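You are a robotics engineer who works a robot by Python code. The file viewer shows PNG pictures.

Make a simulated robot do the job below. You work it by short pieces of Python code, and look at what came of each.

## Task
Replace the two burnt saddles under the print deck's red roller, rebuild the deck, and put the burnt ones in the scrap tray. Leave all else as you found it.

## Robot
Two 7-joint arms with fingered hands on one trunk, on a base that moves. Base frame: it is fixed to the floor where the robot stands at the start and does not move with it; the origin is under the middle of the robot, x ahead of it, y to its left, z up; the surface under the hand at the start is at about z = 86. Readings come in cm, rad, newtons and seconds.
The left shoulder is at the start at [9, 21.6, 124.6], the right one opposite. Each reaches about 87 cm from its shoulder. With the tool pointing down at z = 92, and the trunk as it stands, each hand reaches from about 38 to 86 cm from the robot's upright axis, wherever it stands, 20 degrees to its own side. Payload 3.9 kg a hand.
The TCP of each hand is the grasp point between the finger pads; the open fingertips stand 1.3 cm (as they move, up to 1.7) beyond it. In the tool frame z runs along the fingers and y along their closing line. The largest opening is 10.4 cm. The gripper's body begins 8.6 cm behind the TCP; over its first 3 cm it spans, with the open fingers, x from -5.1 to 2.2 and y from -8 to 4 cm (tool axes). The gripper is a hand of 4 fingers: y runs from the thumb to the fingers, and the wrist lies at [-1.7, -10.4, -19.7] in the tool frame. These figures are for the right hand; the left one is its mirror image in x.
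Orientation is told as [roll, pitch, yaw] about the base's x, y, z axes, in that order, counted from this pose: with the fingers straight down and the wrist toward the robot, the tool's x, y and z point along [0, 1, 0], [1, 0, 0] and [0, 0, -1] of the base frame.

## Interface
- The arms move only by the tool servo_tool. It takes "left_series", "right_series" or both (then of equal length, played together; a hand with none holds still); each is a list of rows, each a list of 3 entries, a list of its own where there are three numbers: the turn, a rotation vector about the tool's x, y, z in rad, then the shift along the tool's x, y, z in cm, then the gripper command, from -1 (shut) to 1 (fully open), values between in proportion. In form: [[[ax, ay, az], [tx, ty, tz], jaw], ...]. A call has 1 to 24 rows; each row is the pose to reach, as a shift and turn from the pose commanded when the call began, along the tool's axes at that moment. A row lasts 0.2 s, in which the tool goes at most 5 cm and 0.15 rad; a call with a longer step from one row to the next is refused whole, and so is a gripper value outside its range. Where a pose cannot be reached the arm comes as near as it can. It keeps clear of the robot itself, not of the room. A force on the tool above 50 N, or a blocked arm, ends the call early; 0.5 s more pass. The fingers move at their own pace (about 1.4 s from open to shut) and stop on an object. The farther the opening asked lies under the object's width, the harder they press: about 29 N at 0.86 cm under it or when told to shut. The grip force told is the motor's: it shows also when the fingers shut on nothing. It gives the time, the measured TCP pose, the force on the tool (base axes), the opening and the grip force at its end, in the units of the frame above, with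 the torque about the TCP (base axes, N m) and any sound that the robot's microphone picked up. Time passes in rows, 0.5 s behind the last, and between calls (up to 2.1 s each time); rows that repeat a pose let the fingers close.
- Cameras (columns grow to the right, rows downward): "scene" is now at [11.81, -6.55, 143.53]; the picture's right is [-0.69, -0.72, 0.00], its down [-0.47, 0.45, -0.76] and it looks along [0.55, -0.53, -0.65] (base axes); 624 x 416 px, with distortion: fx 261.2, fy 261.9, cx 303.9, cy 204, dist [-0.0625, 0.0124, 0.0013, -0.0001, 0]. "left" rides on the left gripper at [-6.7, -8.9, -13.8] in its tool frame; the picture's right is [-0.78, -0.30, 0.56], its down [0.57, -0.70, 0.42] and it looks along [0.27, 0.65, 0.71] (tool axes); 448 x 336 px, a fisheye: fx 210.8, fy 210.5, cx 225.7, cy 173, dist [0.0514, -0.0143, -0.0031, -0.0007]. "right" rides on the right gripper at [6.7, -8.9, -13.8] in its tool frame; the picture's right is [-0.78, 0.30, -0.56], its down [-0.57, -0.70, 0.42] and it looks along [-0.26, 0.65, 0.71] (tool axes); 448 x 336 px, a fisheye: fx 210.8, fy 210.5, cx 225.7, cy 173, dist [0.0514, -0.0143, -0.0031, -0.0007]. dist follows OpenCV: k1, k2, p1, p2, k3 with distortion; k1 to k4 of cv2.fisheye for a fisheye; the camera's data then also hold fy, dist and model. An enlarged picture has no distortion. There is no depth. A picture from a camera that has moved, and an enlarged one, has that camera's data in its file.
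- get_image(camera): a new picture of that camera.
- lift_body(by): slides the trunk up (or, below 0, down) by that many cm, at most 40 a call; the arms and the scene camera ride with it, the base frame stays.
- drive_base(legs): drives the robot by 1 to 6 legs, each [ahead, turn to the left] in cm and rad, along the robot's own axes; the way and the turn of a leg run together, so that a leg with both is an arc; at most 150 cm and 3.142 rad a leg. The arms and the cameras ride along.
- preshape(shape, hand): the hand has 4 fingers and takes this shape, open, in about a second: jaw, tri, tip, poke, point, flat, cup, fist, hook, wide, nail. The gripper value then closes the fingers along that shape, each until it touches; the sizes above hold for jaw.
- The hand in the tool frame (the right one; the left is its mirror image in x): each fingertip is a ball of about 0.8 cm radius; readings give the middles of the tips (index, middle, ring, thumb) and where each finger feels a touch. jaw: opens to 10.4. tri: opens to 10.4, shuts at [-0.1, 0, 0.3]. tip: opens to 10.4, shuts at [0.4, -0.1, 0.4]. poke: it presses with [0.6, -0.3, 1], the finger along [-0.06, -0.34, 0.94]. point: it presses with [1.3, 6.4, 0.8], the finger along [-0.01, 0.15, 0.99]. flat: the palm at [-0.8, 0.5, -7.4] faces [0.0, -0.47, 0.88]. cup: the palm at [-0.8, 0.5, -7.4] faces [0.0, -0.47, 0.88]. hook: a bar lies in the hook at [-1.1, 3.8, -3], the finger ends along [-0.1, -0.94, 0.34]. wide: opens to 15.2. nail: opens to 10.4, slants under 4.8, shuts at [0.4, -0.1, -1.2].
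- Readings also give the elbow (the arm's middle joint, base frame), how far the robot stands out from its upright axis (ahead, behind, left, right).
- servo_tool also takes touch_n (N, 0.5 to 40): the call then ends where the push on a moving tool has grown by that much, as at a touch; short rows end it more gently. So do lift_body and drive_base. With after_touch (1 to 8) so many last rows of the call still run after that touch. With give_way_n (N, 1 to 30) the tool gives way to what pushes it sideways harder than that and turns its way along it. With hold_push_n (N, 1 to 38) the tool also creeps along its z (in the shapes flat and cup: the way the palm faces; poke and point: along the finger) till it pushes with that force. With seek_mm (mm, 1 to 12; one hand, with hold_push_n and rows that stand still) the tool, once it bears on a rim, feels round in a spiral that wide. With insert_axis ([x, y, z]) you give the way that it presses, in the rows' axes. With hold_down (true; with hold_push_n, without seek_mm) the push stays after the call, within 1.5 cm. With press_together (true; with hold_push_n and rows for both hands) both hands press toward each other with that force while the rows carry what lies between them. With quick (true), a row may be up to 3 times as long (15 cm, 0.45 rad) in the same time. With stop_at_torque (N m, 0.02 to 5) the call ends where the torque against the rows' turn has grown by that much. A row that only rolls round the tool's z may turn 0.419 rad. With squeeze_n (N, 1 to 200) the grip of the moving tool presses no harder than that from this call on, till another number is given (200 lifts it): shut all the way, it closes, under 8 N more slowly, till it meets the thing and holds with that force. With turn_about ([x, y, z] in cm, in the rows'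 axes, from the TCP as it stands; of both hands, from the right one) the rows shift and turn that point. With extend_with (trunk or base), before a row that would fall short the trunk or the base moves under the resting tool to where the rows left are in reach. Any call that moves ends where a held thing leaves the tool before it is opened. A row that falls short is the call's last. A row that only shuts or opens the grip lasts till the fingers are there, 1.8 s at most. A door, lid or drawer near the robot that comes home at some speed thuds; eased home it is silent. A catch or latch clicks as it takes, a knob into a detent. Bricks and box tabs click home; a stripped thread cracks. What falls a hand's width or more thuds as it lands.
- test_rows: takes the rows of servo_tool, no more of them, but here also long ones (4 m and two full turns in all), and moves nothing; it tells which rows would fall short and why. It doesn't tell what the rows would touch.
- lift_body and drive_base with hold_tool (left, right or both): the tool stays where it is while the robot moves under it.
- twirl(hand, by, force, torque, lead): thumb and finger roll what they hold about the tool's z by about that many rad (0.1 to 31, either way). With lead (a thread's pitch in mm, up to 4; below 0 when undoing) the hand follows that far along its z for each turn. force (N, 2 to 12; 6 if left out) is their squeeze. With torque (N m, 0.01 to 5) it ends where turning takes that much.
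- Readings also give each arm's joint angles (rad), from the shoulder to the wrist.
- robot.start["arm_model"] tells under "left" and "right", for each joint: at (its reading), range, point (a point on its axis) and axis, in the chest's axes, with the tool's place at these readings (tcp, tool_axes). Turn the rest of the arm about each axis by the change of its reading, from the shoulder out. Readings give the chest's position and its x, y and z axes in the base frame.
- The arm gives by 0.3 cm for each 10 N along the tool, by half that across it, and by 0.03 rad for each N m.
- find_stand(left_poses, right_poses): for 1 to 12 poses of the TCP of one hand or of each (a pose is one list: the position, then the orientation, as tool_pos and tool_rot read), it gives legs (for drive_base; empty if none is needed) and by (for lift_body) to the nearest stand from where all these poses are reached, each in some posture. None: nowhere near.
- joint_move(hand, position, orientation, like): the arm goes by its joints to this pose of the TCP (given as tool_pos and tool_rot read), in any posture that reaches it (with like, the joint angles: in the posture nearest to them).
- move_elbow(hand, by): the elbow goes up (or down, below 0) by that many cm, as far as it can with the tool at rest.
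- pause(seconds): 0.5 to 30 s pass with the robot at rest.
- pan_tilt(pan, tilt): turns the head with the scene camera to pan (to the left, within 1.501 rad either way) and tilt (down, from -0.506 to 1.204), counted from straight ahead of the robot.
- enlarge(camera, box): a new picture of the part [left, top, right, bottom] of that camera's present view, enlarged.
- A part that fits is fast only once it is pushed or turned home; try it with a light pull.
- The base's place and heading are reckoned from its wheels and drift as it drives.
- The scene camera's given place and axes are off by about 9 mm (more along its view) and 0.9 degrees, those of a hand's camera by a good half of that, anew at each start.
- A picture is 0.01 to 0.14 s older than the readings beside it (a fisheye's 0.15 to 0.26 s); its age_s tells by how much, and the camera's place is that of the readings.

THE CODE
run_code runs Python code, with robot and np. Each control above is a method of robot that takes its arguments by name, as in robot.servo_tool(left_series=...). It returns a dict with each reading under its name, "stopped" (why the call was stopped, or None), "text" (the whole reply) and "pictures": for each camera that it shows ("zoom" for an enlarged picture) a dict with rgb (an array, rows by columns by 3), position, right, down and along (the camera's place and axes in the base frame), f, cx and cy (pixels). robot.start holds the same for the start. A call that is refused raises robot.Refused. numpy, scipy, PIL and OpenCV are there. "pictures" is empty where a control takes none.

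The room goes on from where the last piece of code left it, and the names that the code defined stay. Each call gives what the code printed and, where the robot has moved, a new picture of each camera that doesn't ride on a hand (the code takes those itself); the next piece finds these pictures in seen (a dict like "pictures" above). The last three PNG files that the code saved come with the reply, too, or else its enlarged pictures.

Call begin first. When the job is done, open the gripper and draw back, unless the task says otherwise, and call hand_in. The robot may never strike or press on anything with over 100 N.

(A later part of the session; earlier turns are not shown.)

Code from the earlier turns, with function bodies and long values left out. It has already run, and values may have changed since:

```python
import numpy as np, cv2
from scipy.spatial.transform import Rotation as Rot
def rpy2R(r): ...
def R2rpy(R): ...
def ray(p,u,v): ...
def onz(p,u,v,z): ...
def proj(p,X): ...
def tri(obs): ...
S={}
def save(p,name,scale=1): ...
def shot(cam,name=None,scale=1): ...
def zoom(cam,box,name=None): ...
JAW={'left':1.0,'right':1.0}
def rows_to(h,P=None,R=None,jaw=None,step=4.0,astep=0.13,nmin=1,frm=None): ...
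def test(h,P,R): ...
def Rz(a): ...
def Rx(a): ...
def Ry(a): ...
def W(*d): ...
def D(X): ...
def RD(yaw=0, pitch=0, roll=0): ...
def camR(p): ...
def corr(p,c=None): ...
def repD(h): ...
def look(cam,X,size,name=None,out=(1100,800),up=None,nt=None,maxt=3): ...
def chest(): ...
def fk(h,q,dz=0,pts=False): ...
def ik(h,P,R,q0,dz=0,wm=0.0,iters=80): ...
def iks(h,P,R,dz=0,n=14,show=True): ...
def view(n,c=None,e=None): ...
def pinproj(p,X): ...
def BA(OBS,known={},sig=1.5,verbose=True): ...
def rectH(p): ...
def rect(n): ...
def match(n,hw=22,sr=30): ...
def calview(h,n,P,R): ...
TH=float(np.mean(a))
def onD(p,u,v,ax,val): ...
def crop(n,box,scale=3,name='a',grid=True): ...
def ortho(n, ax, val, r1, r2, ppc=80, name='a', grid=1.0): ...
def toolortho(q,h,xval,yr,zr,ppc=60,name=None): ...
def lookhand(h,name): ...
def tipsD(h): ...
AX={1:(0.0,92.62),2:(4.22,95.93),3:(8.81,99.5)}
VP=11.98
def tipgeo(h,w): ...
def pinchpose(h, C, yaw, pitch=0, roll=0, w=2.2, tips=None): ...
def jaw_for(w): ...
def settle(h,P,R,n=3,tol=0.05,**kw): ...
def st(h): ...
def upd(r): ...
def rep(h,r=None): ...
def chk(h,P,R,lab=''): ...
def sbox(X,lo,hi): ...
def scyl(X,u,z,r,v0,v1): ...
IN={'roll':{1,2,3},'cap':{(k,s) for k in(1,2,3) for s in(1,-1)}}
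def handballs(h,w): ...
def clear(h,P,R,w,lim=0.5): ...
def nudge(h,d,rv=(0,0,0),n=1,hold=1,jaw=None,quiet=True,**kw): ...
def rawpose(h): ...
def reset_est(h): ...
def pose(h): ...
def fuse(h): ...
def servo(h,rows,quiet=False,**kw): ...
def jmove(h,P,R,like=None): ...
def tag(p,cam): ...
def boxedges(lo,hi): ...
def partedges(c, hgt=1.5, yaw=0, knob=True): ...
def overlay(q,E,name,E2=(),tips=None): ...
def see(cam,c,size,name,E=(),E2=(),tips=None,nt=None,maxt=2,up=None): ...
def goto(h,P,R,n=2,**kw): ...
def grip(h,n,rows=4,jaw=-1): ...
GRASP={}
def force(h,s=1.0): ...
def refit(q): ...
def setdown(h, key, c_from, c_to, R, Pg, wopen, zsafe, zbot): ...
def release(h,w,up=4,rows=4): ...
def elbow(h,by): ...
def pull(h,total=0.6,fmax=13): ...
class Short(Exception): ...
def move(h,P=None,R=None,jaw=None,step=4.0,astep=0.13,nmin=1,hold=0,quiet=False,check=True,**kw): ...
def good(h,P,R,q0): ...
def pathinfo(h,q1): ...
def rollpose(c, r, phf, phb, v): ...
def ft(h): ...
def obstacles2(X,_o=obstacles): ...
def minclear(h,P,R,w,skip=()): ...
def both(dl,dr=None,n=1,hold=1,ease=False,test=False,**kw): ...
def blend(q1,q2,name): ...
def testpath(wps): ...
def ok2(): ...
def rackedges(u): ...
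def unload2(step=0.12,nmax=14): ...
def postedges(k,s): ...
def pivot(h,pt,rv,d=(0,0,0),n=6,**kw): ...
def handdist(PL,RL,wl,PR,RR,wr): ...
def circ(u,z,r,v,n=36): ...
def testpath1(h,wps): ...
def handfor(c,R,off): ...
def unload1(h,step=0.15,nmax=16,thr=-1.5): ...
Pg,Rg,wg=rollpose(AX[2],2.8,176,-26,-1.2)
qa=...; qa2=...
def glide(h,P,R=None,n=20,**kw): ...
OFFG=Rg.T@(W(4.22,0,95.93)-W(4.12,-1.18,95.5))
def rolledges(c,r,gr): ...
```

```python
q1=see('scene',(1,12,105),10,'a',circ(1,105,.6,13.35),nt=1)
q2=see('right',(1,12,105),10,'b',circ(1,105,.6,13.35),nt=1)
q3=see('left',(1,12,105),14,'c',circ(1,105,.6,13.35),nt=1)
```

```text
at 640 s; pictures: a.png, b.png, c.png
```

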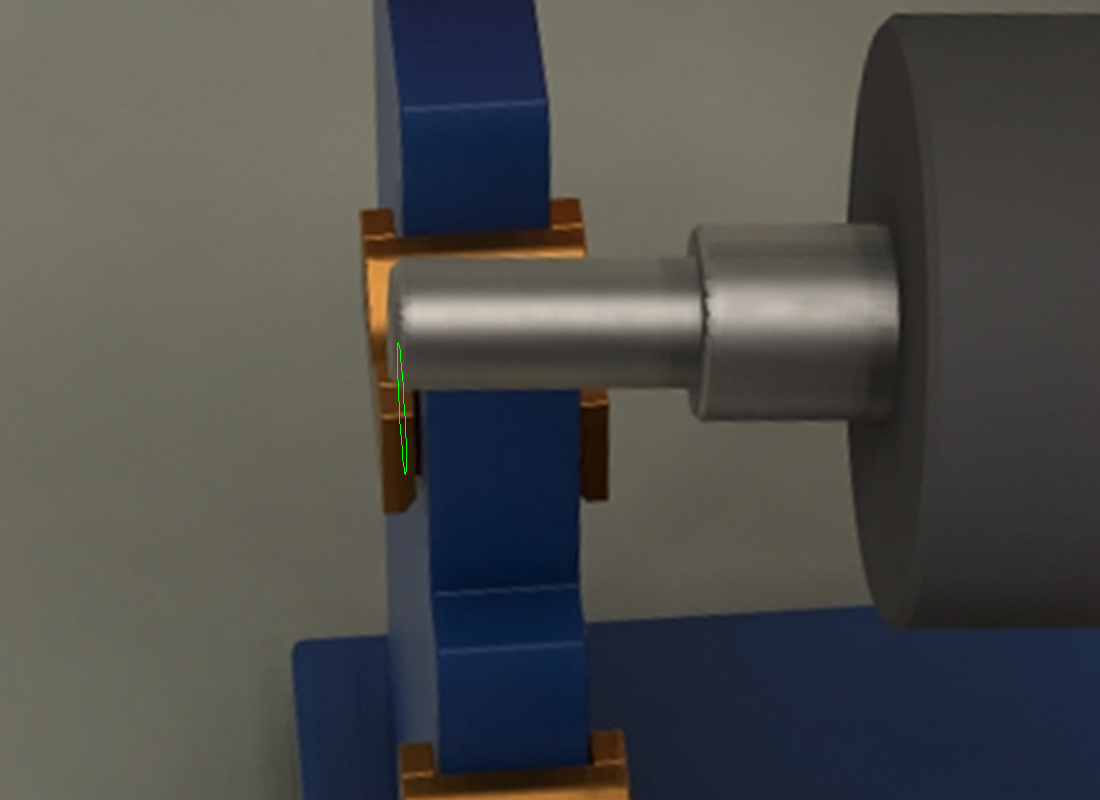

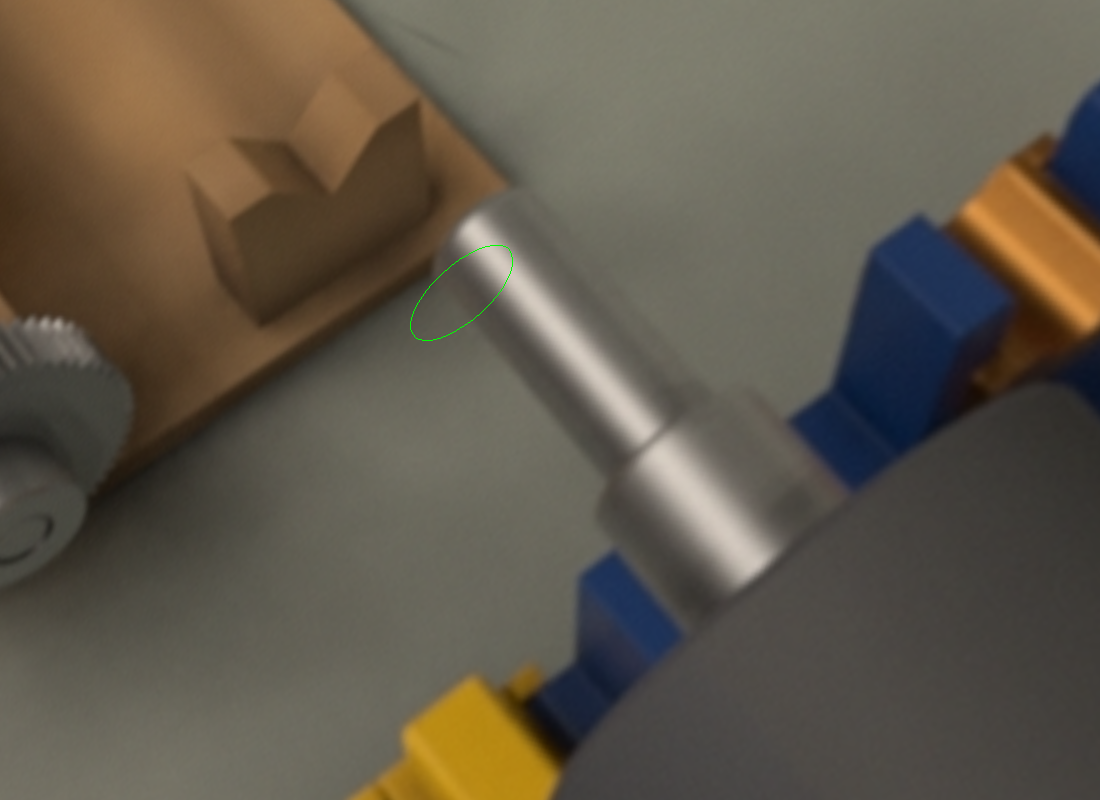

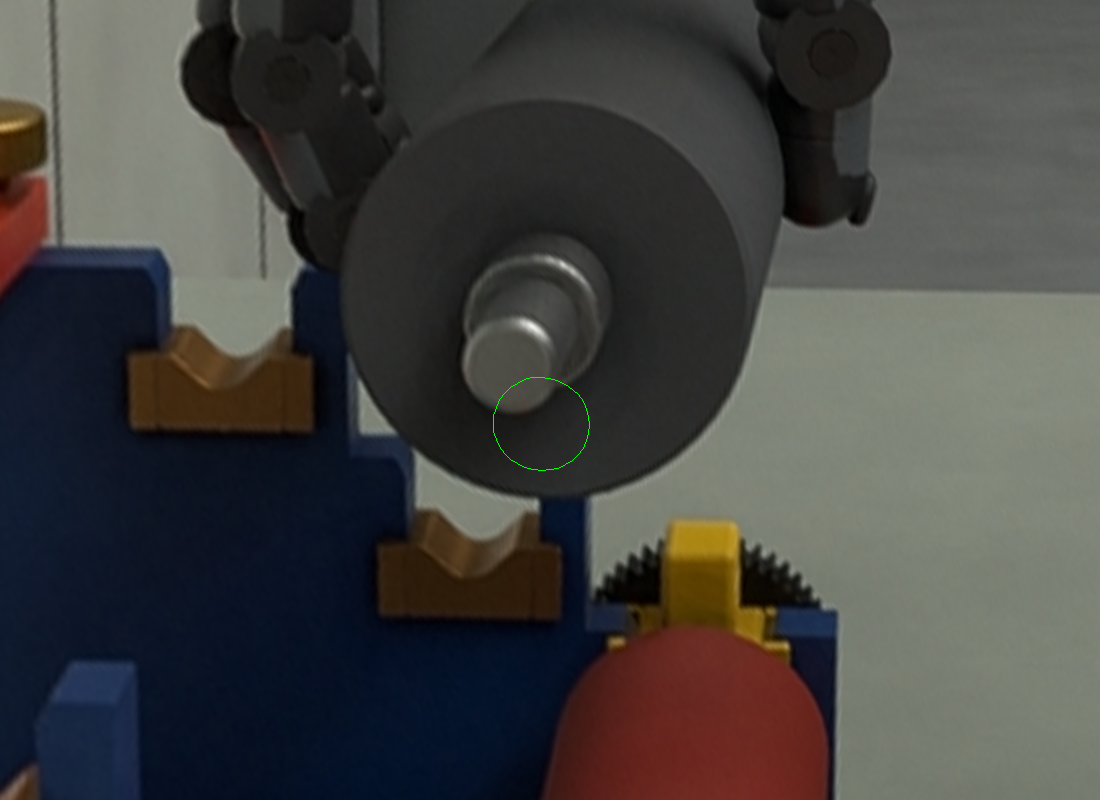

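```python
XL,e=tri([(q1,394,324),(q3,509,365)]); print(D(XL),e)
Ph_,Rh_=pose('right'); cen=Ph_+Rh_@OFFG
ax=(XL-cen)/np.linalg.norm(XL-cen); ROL=dict(c=OFFG.copy(),a=Rh_.T@ax)
def rollhand(c,pitch):
    # hand pose that puts the held roller level at c
    R=RD(0,pitch); a=R@ROL['a']; t=Rz(TH)[:,1]; rv=np.cross(a,t); R=Rot.from_rotvec(rv).as_matrix()@R
    return W(c)-R@ROL['c'],R
glide('right',*rollhand((1,6,105),0.2),n=16,touch_n=7)
glide('right',*rollhand((1,20,105),0.1),n=20)
see('left',(1,30,105),14,'c',circ(1,105,.6,33.35),nt=1)
see('scene',(1,19,105),38,'a',rolledges((1,20,105),2.8,2.85),nt=1)
```

```text
[  1.38  13.38 105.73] [0.03, 0.03]
[  0.94   4.86 104.66] [  0.38   0.93 -18.6 ] [ 0.06  0.02 -0.02] 4.22 28.8 
[  0.99  18.69 104.64] [  0.14   0.24 -19.1 ] [ 0.11 -0.   -0.03] 4.22 28.7
at 649 s; pictures: scene, c.png, a.png
```

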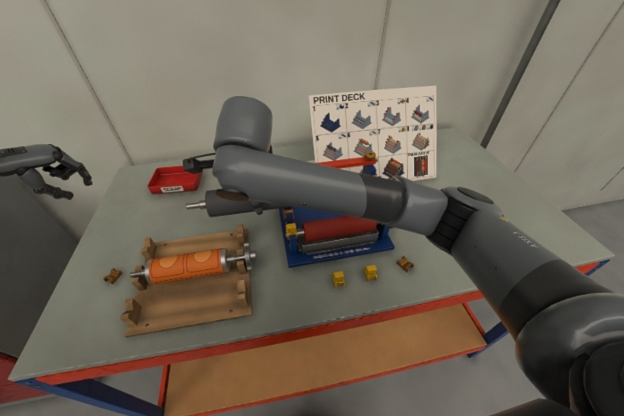

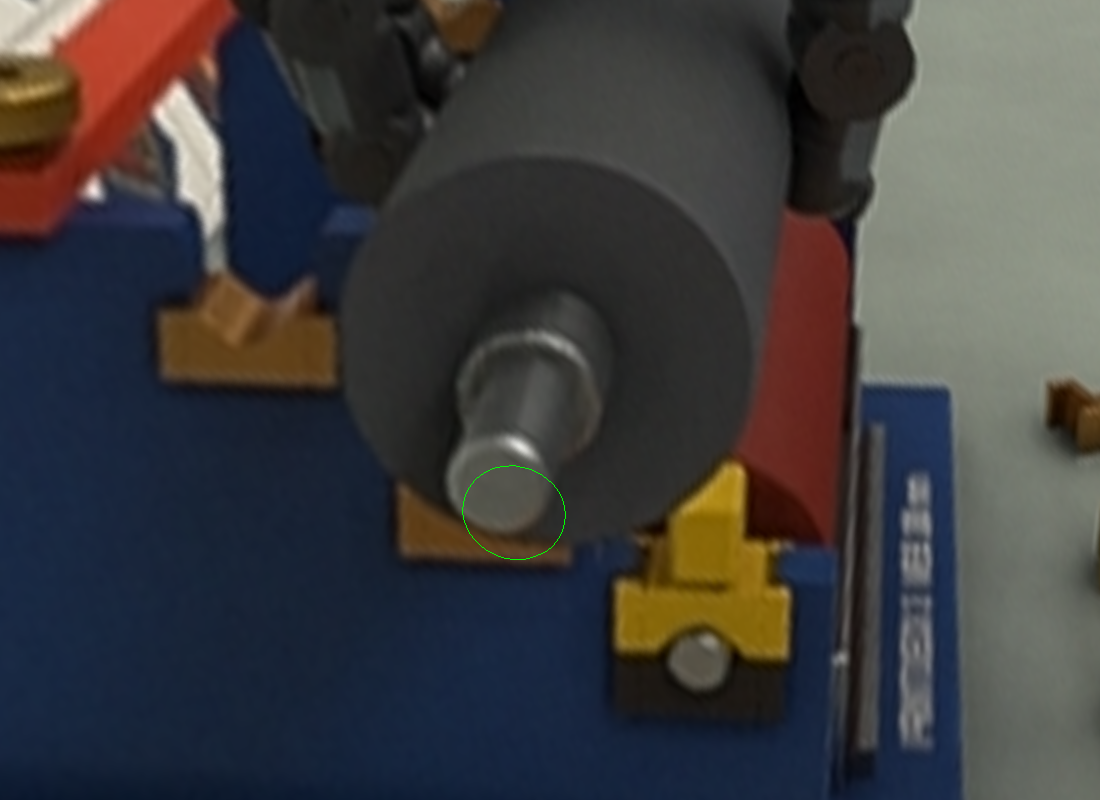

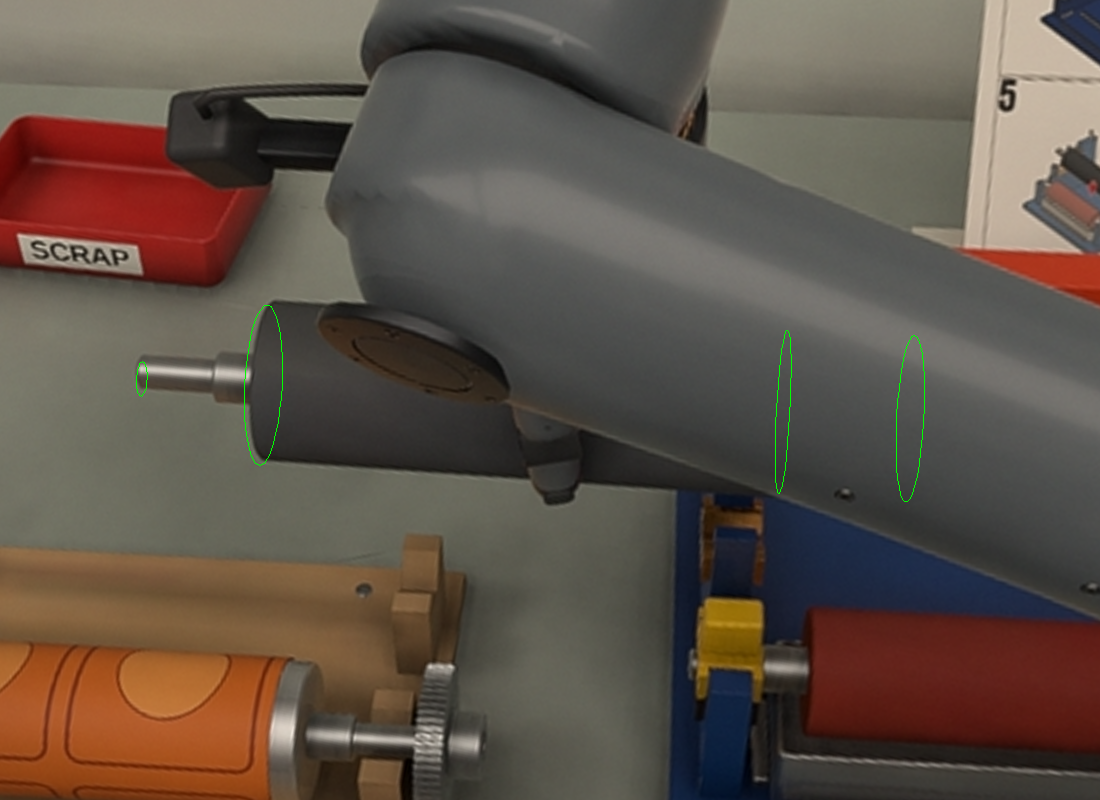

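```python
VR=37.03
glide('right',*rollhand((2,VR,104),0.05),n=20)
glide('right',*rollhand((5.5,VR,96.5),0.05),n=14,touch_n=7)
glide('right',*rollhand((5.5,VR,93.2),0.05),n=8,touch_n=5)
q3=see('left',(5.5,49,92),12,'c',circ(5.5,93.2,.6,VR+13.35),rackedges(5.5),nt=1)
q1=see('scene',(5.5,36,92),38,'a',rolledges((5.5,VR,93.2),2.8,2.85),rackedges(5.5),nt=1)
q2=see('right',(5.5,49,92),12,'b',circ(5.5,93.2,.6,VR+13.35),rackedges(5.5),nt=1)
```

```text
[  1.94  35.83 103.64] [ -0.16  -0.56 -17.5 ] [0.1  0.03 0.03] 4.22 29.4 
[ 5.53 35.84 96.11] [ -0.25   0.55 -18.  ] [ 0.11 -0.04 -0.03] 4.22 28.7 
[ 5.51 35.81 92.83] [ -0.1    0.39 -18.2 ] [ 0.12 -0.01  0.01] 4.22 28.9
at 661 s; pictures: scene, c.png, a.png, b.png
```

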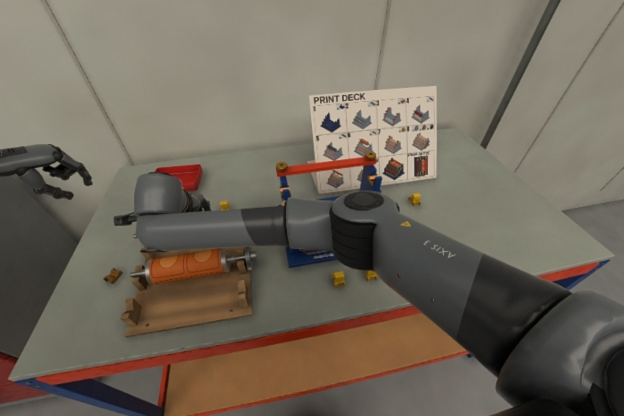

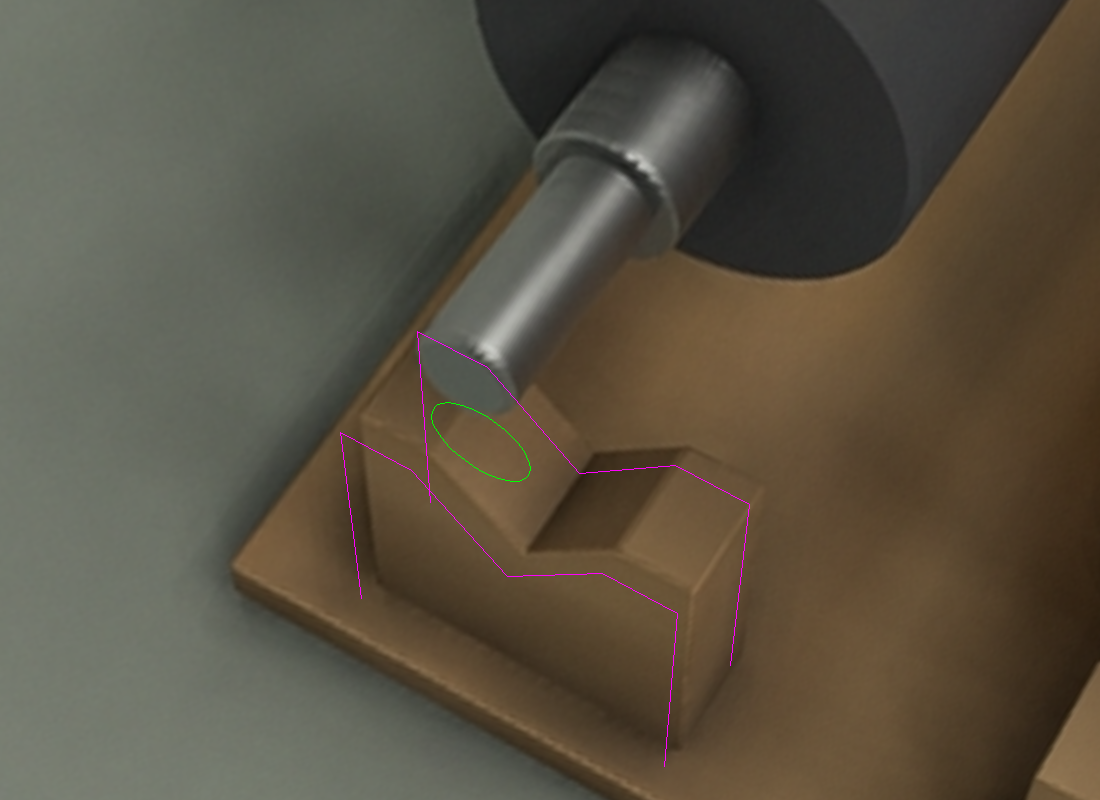

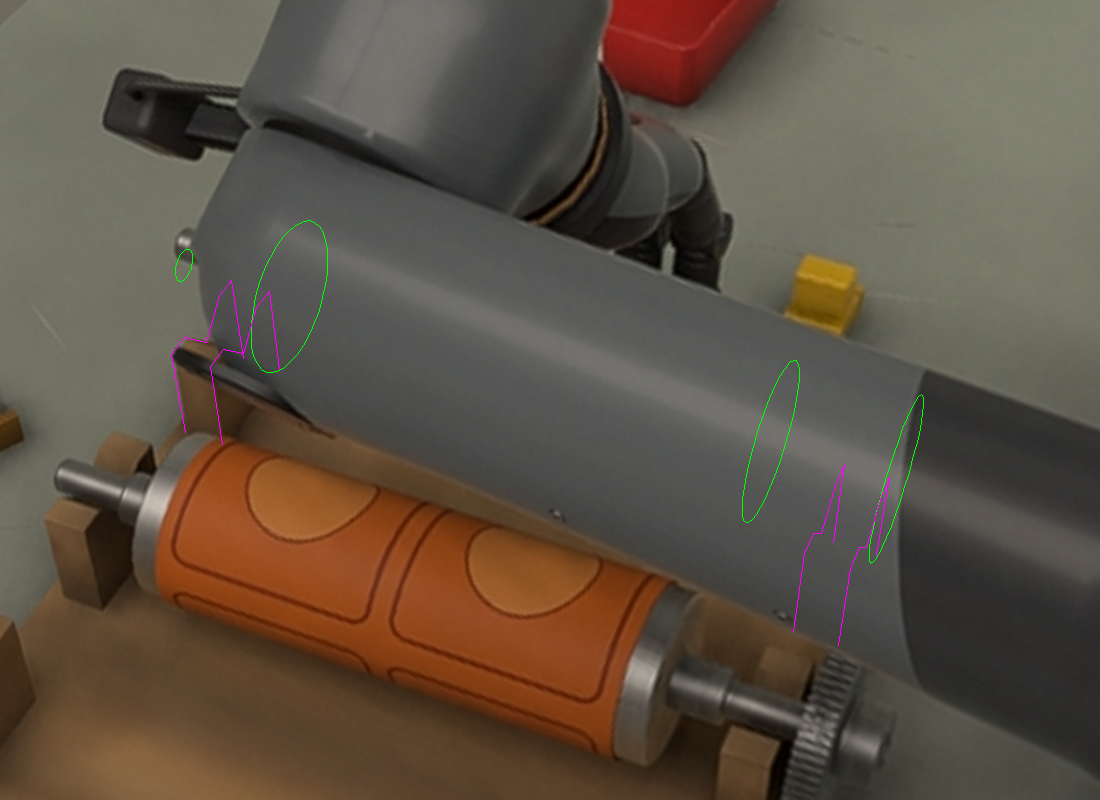

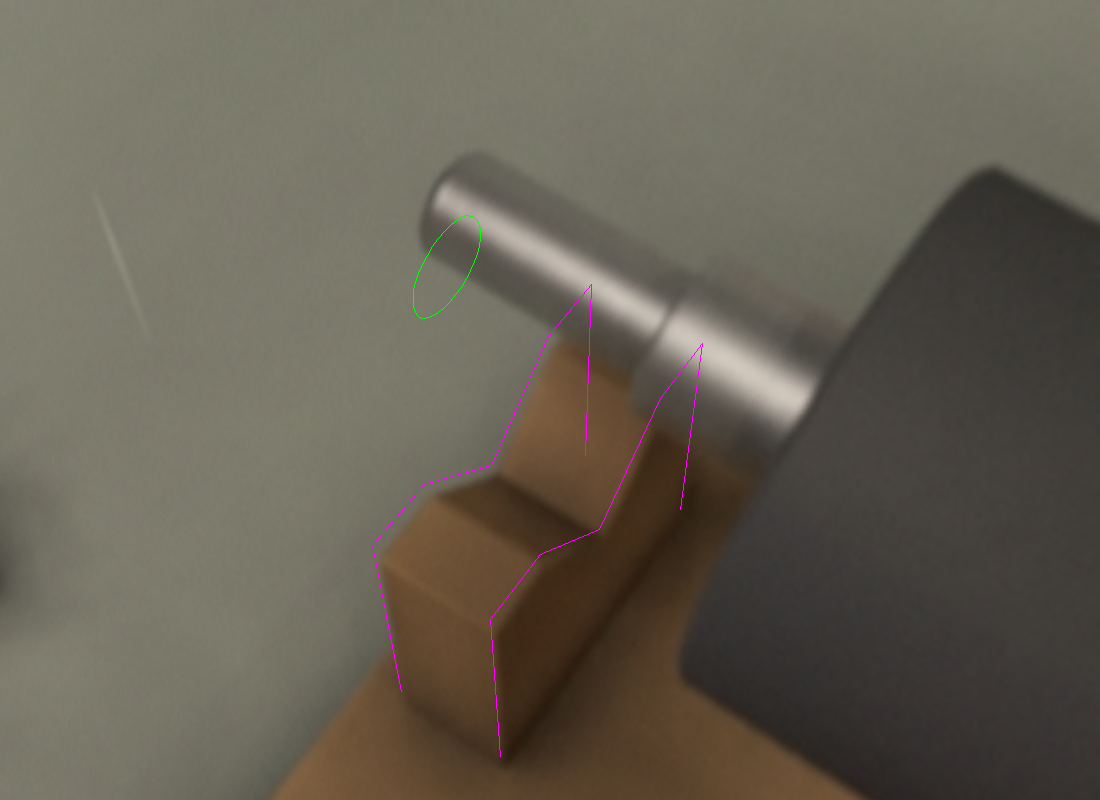

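```python
XL,e=tri([(q3,469,379),(q2,453,203),(q1,183,243)]); print(D(XL),e)
Ph_,Rh_=pose('right'); cen=Ph_+Rh_@OFFG; print(D(cen))
ax=(XL-cen)/np.linalg.norm(XL-cen); ROL['a']=Rh_.T@ax
glide('right',*rollhand((5.45,VR-0.05,92.2),0.05),n=8,touch_n=5)
if not S['stopped']: glide('right',*rollhand((5.45,VR-0.05,91.0),0.05),n=6,touch_n=4)
print(unload1('right',step=0.18))
q3=see('left',(5.5,49,91),12,'c',circ(5.5,90.4,.6,VR+13.35),nt=1)
q2=see('left',(5.5,36,91),34,'b')
```

```text
[ 5.62 50.32 94.19] [0.05, 0.02, 0.03]
[ 5.49 37.01 93.2 ]
[ 5.52 35.75 91.92] [ -0.08   0.29 -18.1 ] [ 0.09  0.   -0.03] 4.22 29.4 
[ 5.5  35.75 90.72] [ -0.48  -0.13 -18.4 ] [0.1  0.02 0.01] 4.22 29.3 
   [ 5.59 35.77 90.56] [ -0.6   -0.47 -17.4 ] [ 0.09 -0.04 -0.01] 4.22 28.8
   [ 5.55 35.71 90.45] [ -0.07  -0.53 -17.4 ] [ 0.11 -0.01  0.01] 4.22 28.5
   [ 5.47 35.85 90.29] [ -0.95   0.06 -14.5 ] [ 0.1  -0.03 -0.03] 4.22 29.0
   [ 5.5  35.7  90.21] [ -0.87   1.32 -12.2 ] [ 0.04 -0.02  0.05] 4.22 29.1
   [ 5.49 35.68 90.19] [-0.19  1.91 -7.9 ] [ 0.09 -0.03  0.03] 4.22 29.3
   [ 5.48 35.68 90.17] [ 0.29  2.04 -2.9 ] [ 0.04 -0.01  0.07] 4.2 29.3
  (est reset right [-0.16  0.09  0.55] [-0.81 -2.08  0.68] )
   [ 5.34 35.82 90.2 ] [ 1.99  1.87 -0.8 ] [0.06 0.07 0.09] 4.2 28.7
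True
at 671 s; pictures: scene, c.png, b.png
```

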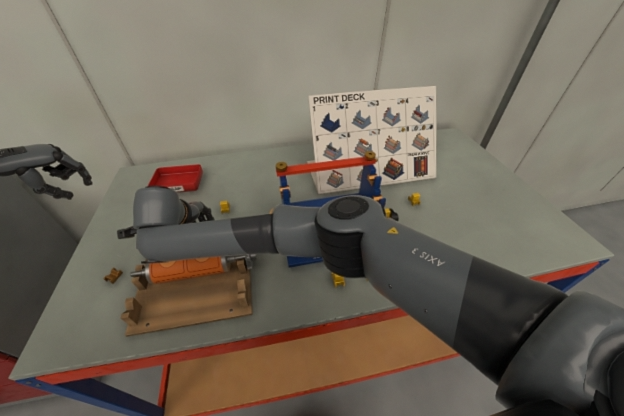

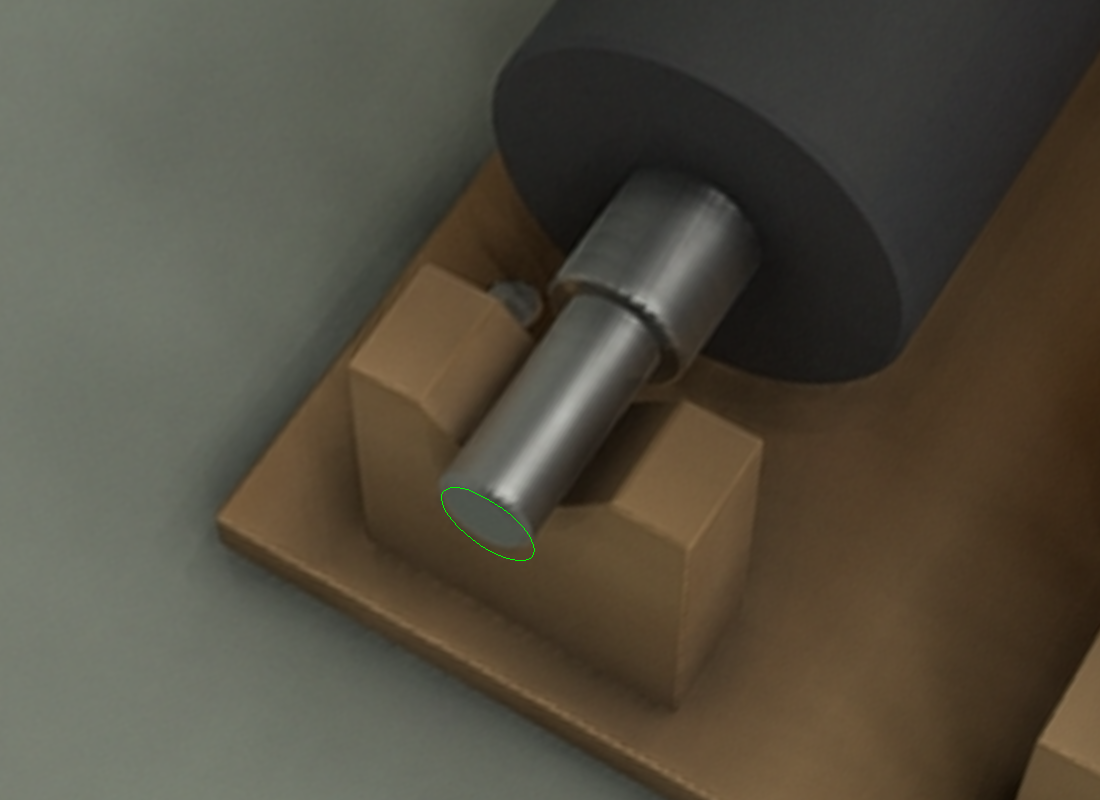

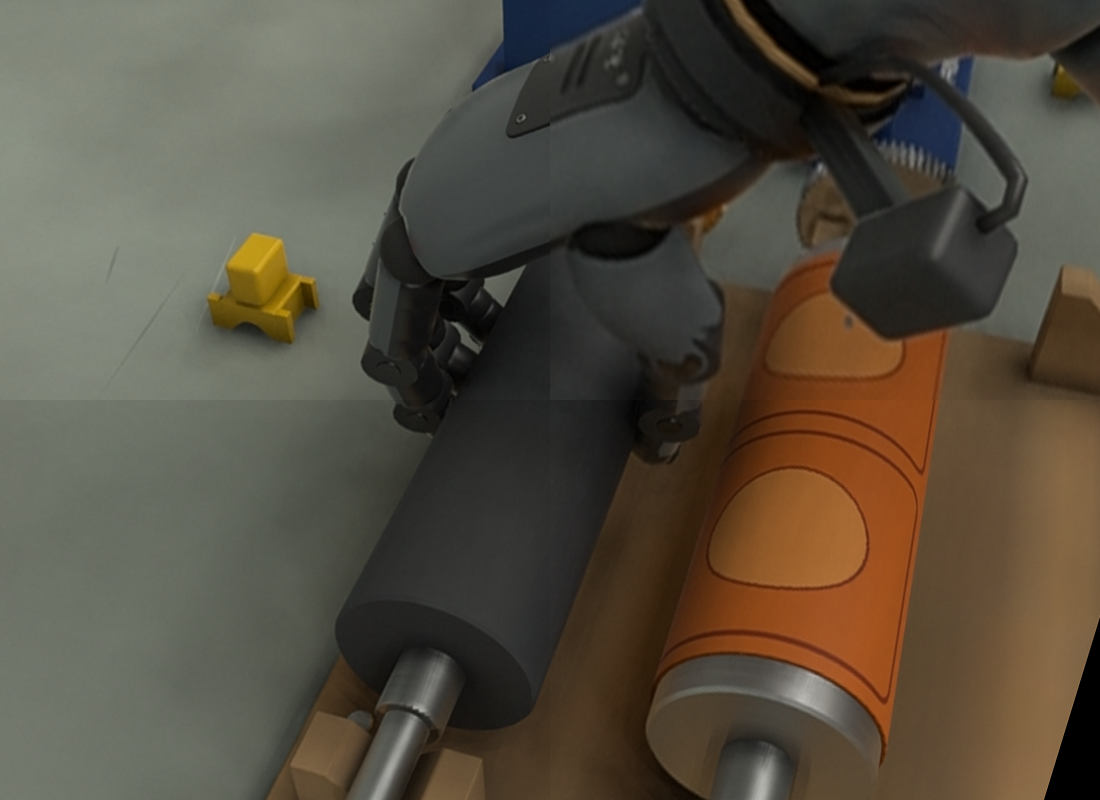

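```python
servo('right',[[[0,0,0],[0,0,0],jaw_for(6.4)]]*4,quiet=True); upd(robot.pause(seconds=1)); reset_est('right'); st('right')
nudge('right',(0,0,5.5),n=11,touch_n=4); st('right')
IN['roll'].discard(2)
move('right',W(0,35,108),RD(0,-0.1),quiet=True); move('right',W(-4,-26,106),RD(0,-0.15),quiet=True); repD('right')
P,R=pinchpose('left',(0,VP,95.25),-np.pi/2,-0.35,0.0); clear('left',P,R,2.9)
move('left',W(0,24,106),R,quiet=True,jaw=jaw_for(2.9)); move('left',P+[0,0,7],R,quiet=True); goto('left',P+[0,0,3],R); goto('left',P+[0,0,2],R); st('left'); repD('left')
see('left',(0,12,96),10,'a',postedges(1,1),partedges(np.array([0,VP,92.7])),tips='left')
see('scene',(0,12,96),12,'b',postedges(1,1),tips='left',nt=1)
```

```text
right t 675.2 index [ 9.44 36.69 89.42] thumb [ 1.37 35.54 90.03] w 6.55 gf 0.1 F [-0.87 -0.64 -0.4 ] touch None stop None
  (est reset right [-0.07  0.02 -0.7 ] [0. 0. 0.] )
right t 677.9 index [ 9.38 36.72 94.22] thumb [ 1.3  35.56 94.83] w 6.55 gf 0.0 F [ 0.32 -0.02  0.5 ] touch None stop None
right D [ -3.99 -26.19 105.97] joints [0.627, 2.251, -1.005, 2.281, 1.204, -0.311, 0.892] elbow [-49.8  -29.84 137.54]
  clear [(-0.0, 'roller1', 'index'), (0.37, 'knob1+1', 'thumb')]
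left t 690.1 index [-0.07  9.85 97.19] thumb [-0.12 14.29 97.16] w 2.91 gf 0.1 F [-0.2   0.77 -0.5 ] touch None stop None
left D [ 0.26 12.07 97.66] joints [1.084, 0.813, -1.183, 1.99, 0.97, -0.81, -0.014] elbow [-23.5   54.13 115.13]
at 690 s; pictures: scene, a.png, b.png
```

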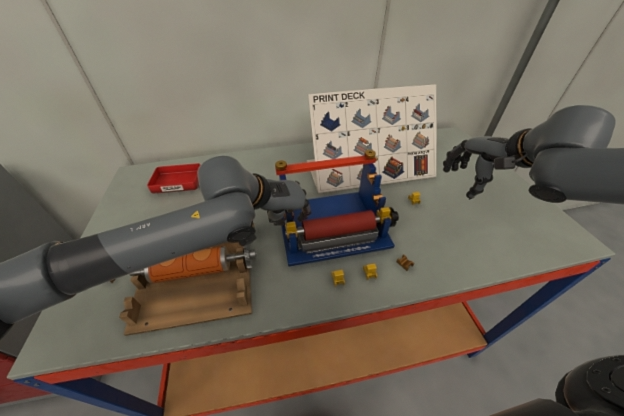

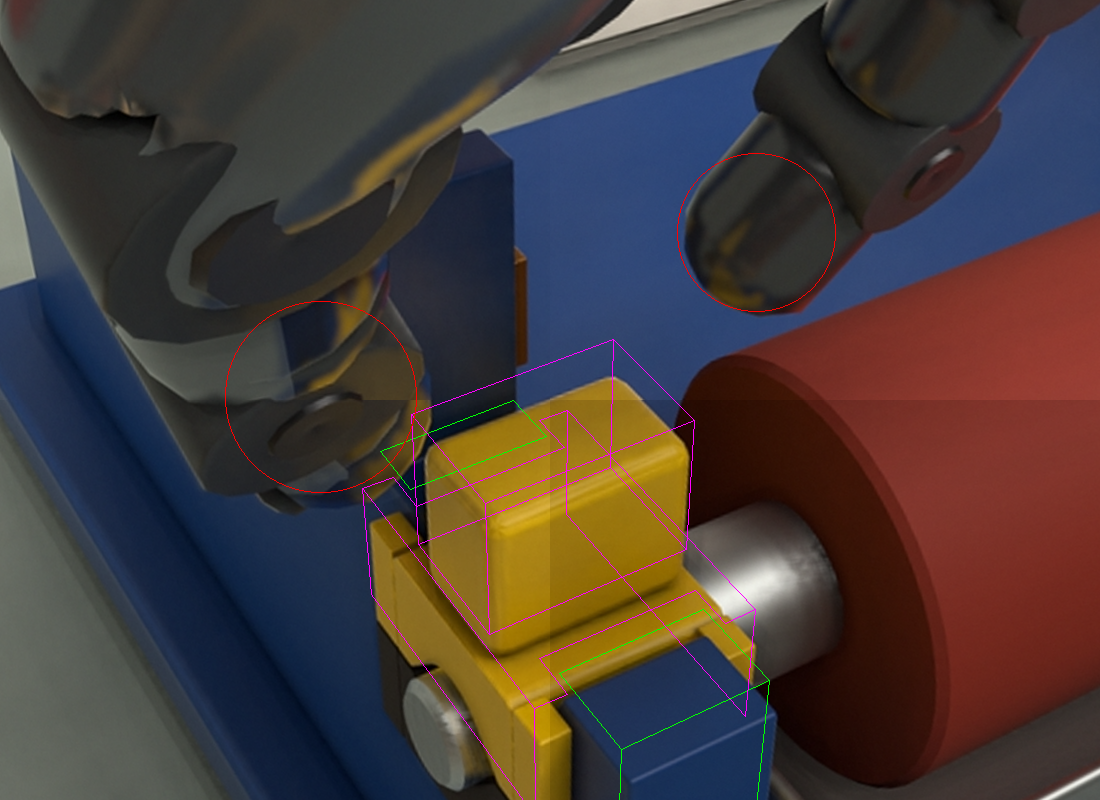

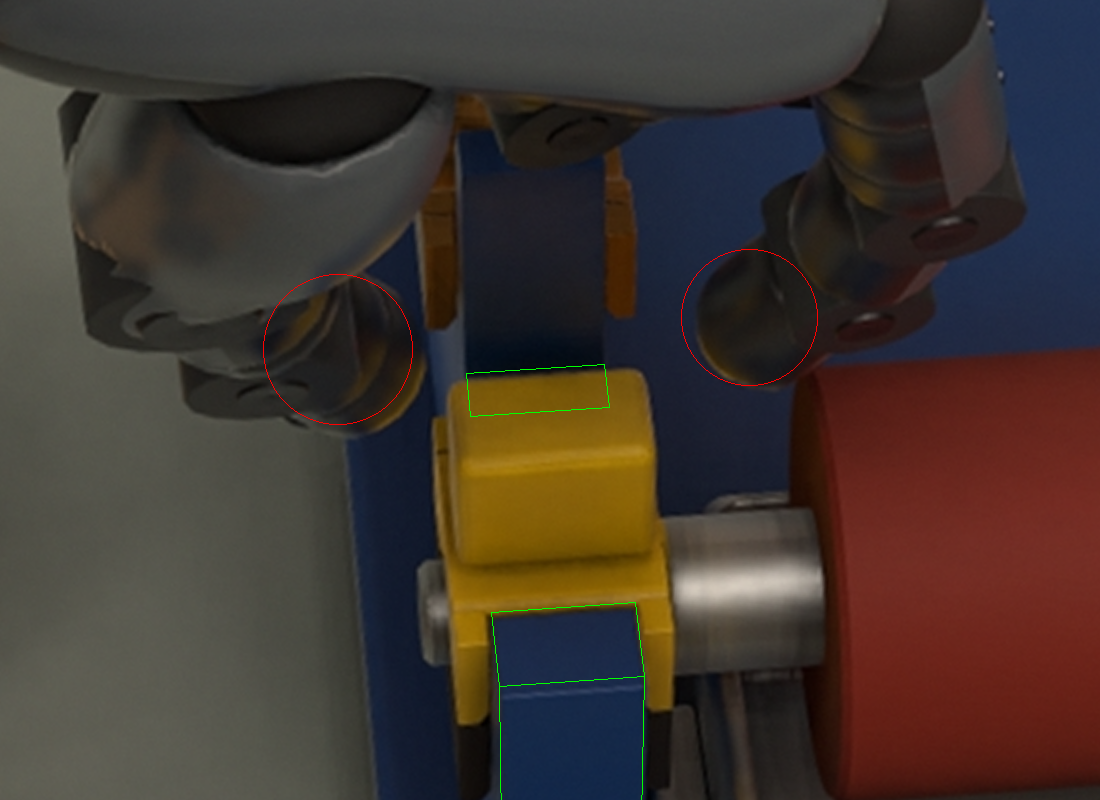

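```python
AX[1]=(-0.02,92.55)
P,R=pinchpose('left',(0.03,VP+0.14,95.2),-np.pi/2,-0.35,-0.06)
goto('left',P+[0,0,1.8],R,jaw=jaw_for(2.7))
move('left',P,R,step=0.25,hold=1,touch_n=2.5); st('left')
if not S['stopped']:
    r=grip('left',11); GRASP[(1,1)]=dict(pose=pose('left'),tips=S['left_fingertips'])
    if 'pop' in r['text'] or pull('left'):
        grip('left',8,rows=2); nudge('left',(0,0,2.2),n=8,touch_n=4); st('left')
see('left',(0,12,96),10,'a',postedges(1,1),tips='left',nt=1)
```

```text
left t 692.8 D [ 0.3  12.23 95.63] F [-0.36 -0.61  0.8 ] w 2.78 gf 0.0 touch None stop None
left t 692.8 index [-0.03  9.99 95.29] thumb [-0.08 14.42 94.99] w 2.78 gf 0.0 F [-0.36 -0.61  0.8 ] touch None stop None
left t 694.5 index [-0.03 10.54 95.18] thumb [ 0.   13.85 95.13] w 1.76 gf 11.6 F [ 0.2  -2.33  0.  ] touch [[-0.71, 1.07, 0.47], None, None, [-0.11, -1.12, 0.32]] stop None
   [ 0.33 12.08 95.51] [-0.88 -1.78 -1.8 ] 1.77 11.3
   !! heard: pop
   [ 0.34 12.1  95.68] [-0.33 -3.08 -0.4 ] 1.76 10.5
left t 696.6 index [-0.02 10.49 95.32] thumb [ 0.09 13.86 95.23] w 1.68 gf 9.3 F [-1.54 -1.23 -0.3 ] touch [[-0.72, 1.02, 0.4], None, None, [-0.24, -1.23, 0.25]] stop None
left t 698.6 index [-0.05 10.6  97.49] thumb [ 0.07 13.87 97.44] w 1.85 gf 8.6 F [ 0.44 -0.5  -0.5 ] touch [[-0.75, 0.89, 0.4], None, None, [-0.09, -1.17, 0.24]] stop None
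at 699 s; pictures: scene, a.png
```

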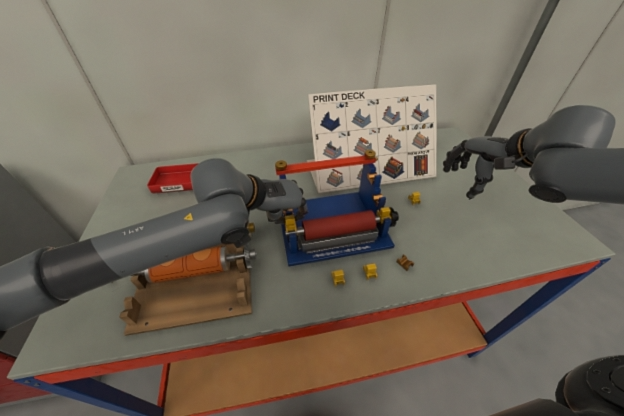

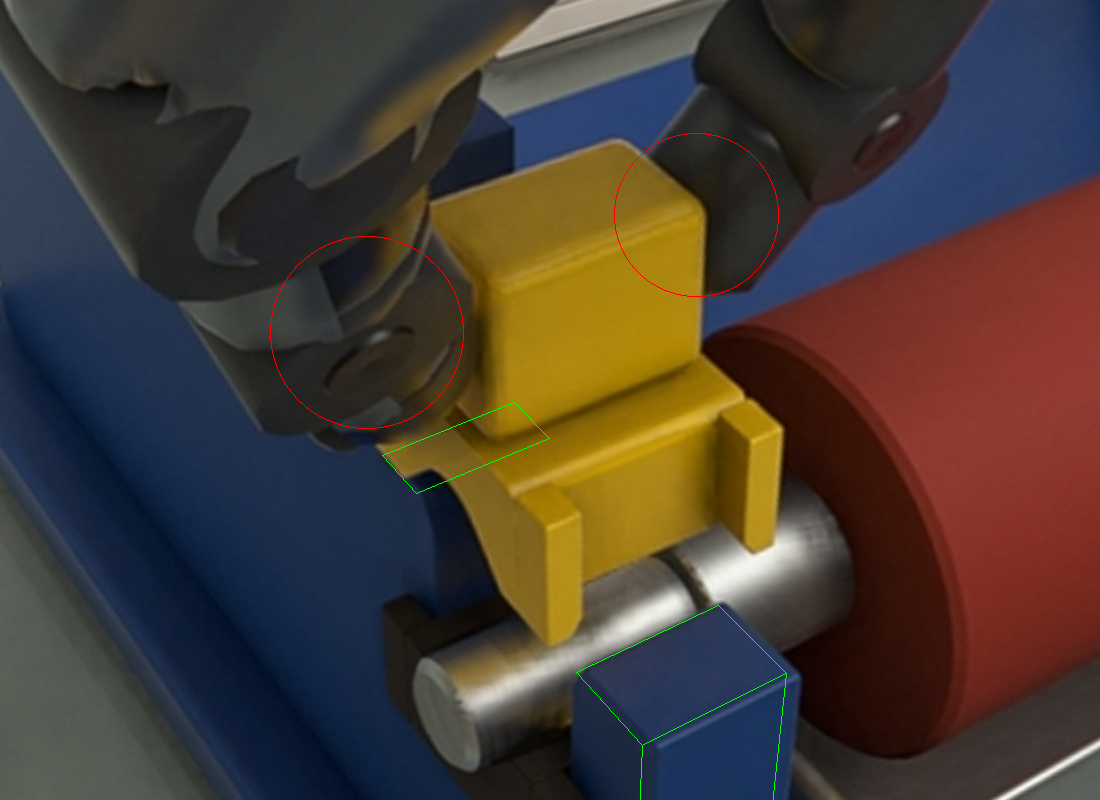

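```python
setdown('left',(1,1),(0,VP+0.1),(-11,11),R,GRASP[(1,1)]['pose'][0],2.8,101,92.65)
if S['stopped']: release('left',3.0)
IN['cap'].discard((1,1))
move('left',W(-8,8,103),quiet=True)
P,R=pinchpose('left',(0.04,-VP+0.08,95.6),-np.pi/2,-0.5,-0.12); clear('left',P,R,2.4)
move('left',P+[0,0,6],R,quiet=True,jaw=jaw_for(2.4)); goto('left',P+[0,0,3],R); goto('left',P+[0,0,1.3],R); st('left'); repD('left')
see('left',(0,-12,96),10,'a',postedges(1,-1),partedges(np.array([0,-VP,92.65])),tips='left')
see('scene',(0,-12,96),12,'b',postedges(1,-1),tips='left',nt=1)
```

```text
left t 708.1 D [-10.86  10.94  88.78] F [-0.65 -0.27  0.9 ] w 1.81 gf 8.5 touch [[-0.72, 1.0, 0.44], None, None, [-0.24, -1.06, 0.25]] stop stopped in row 17 (left hand): the force on the tool changed by as much as was asked; the commanded pose now lies on the row's line, as far along as the tool got
left t 708.1 index [-11.2    9.31  88.31] thumb [-11.16  12.68  88.29] w 1.81 gf 8.5 F [-0.65 -0.27  0.9 ] touch [[-0.72, 1.0, 0.44], None, None, [-0.24, -1.06, 0.25]] stop stopped in row 17 (left hand): the force on the tool changed by as much as was asked; the commanded pose now lies on the row's line, as far along as the tool got
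dz at touch -0.37079777304587935
left t 709.9 index [-11.11   8.6   88.39] thumb [-11.25  13.16  88.24] w 2.87 gf 0.1 F [-0.15  0.17  0.4 ] touch None stop None
  clear [(0.01, 'gear1', 'index'), (0.02, 'knob1-1', 'index'), (0.06, 'roller1', 'thumb')]
left t 717.7 index [  0.1  -13.86  97.04] thumb [ 0.04 -9.79 96.63] w 2.22 gf 0.1 F [ 0.41  0.42 -0.9 ] touch None stop None
left D [  0.27 -11.74  97.35] joints [1.194, 0.11, -1.283, 1.41, 0.496, -0.737, 0.278] elbow [-20.69  34.47 111.3 ]
at 718 s; pictures: scene, a.png, b.png
```

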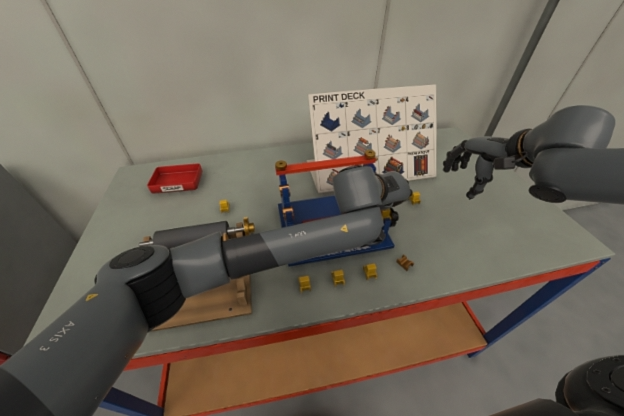

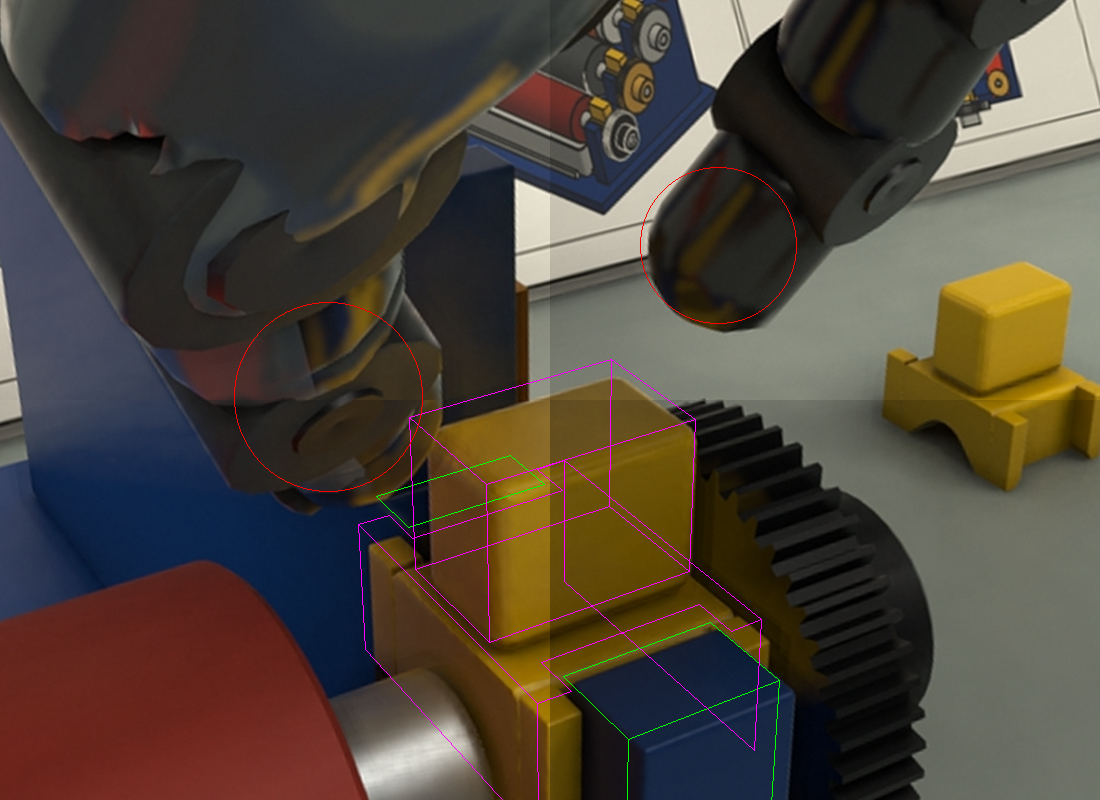

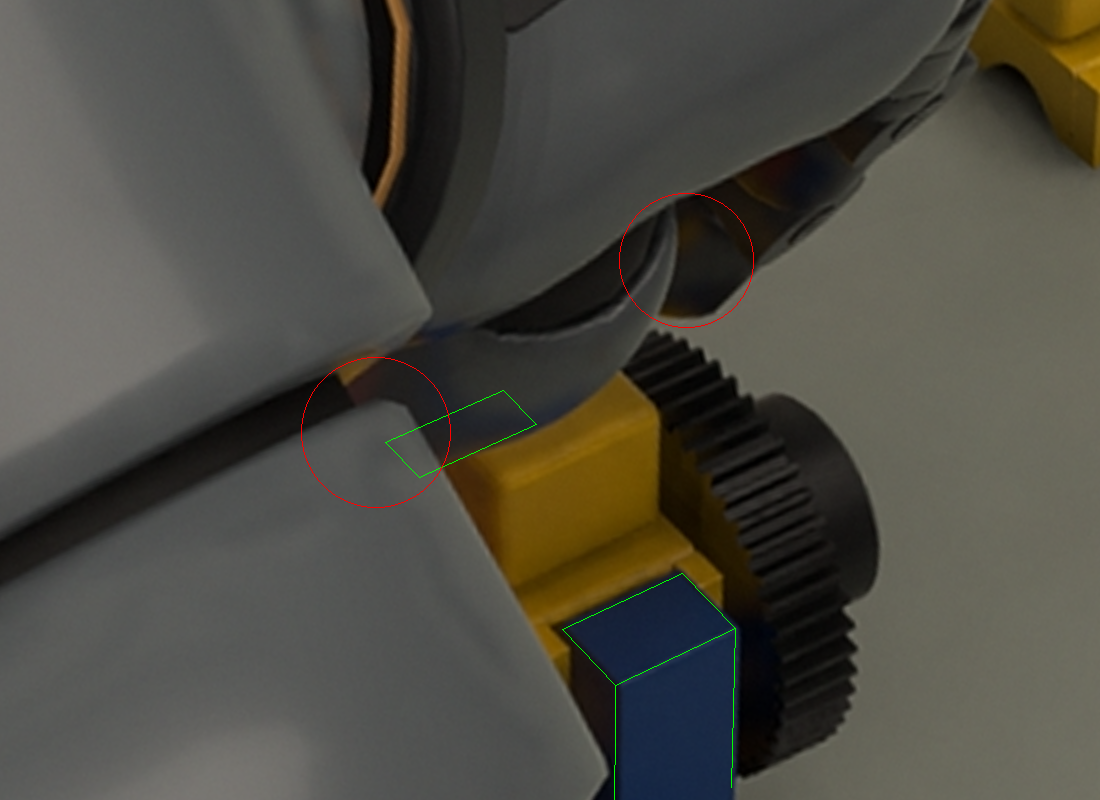

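```python
P=P+Rz(TH)@[-0.03,-0.06,0]
goto('left',P+[0,0,1.0],R)
move('left',P+[0,0,-0.5],R,step=0.1,touch_n=2.0); st('left'); print(D(pose('left')[0])-D(P))
r=grip('left',8); print(S['left_fingertips']); GRASP[(1,-1)]=dict(pose=pose('left'),tips=S['left_fingertips'])
see('left',(0,-12,95.8),8,'a',postedges(1,-1),tips='left')
```

```text
left t 721.2 D [  0.29 -11.82  96.31] F [0.46 0.22 1.1 ] w 2.23 gf 0.1 touch [[-1.27, 2.03, 1.29], None, None, None] stop stopped in row 12 (left hand): the force on the tool changed by as much as was asked; the commanded pose now lies on the row's line, as far along as the tool got
left t 721.2 index [  0.13 -13.94  96.01] thumb [ 0.06 -9.87 95.58] w 2.23 gf 0.1 F [0.46 0.22 1.1 ] touch [[-1.27, 2.03, 1.29], None, None, None] stop stopped in row 12 (left hand): the force on the tool changed by as much as was asked; the commanded pose now lies on the row's line, as far along as the tool got
[ 0.09 -0.01  0.25]
   !! heard: pop
left t 723.1 index [  0.02 -13.63  95.92] thumb [  0.13 -10.32  95.68] w 1.5 gf 8.0 F [-0.11 -0.75  2.8 ] touch [[-0.93, 1.22, 0.76], None, None, [-0.08, -1.11, 0.41]] stop None
[[-0.87, 1.6, 0.49], [1.09, -0.34, -5.52], [2.99, -0.62, -6.24], [0.01, -1.6, 0.32]]
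at 723 s; pictures: scene, a.png
```

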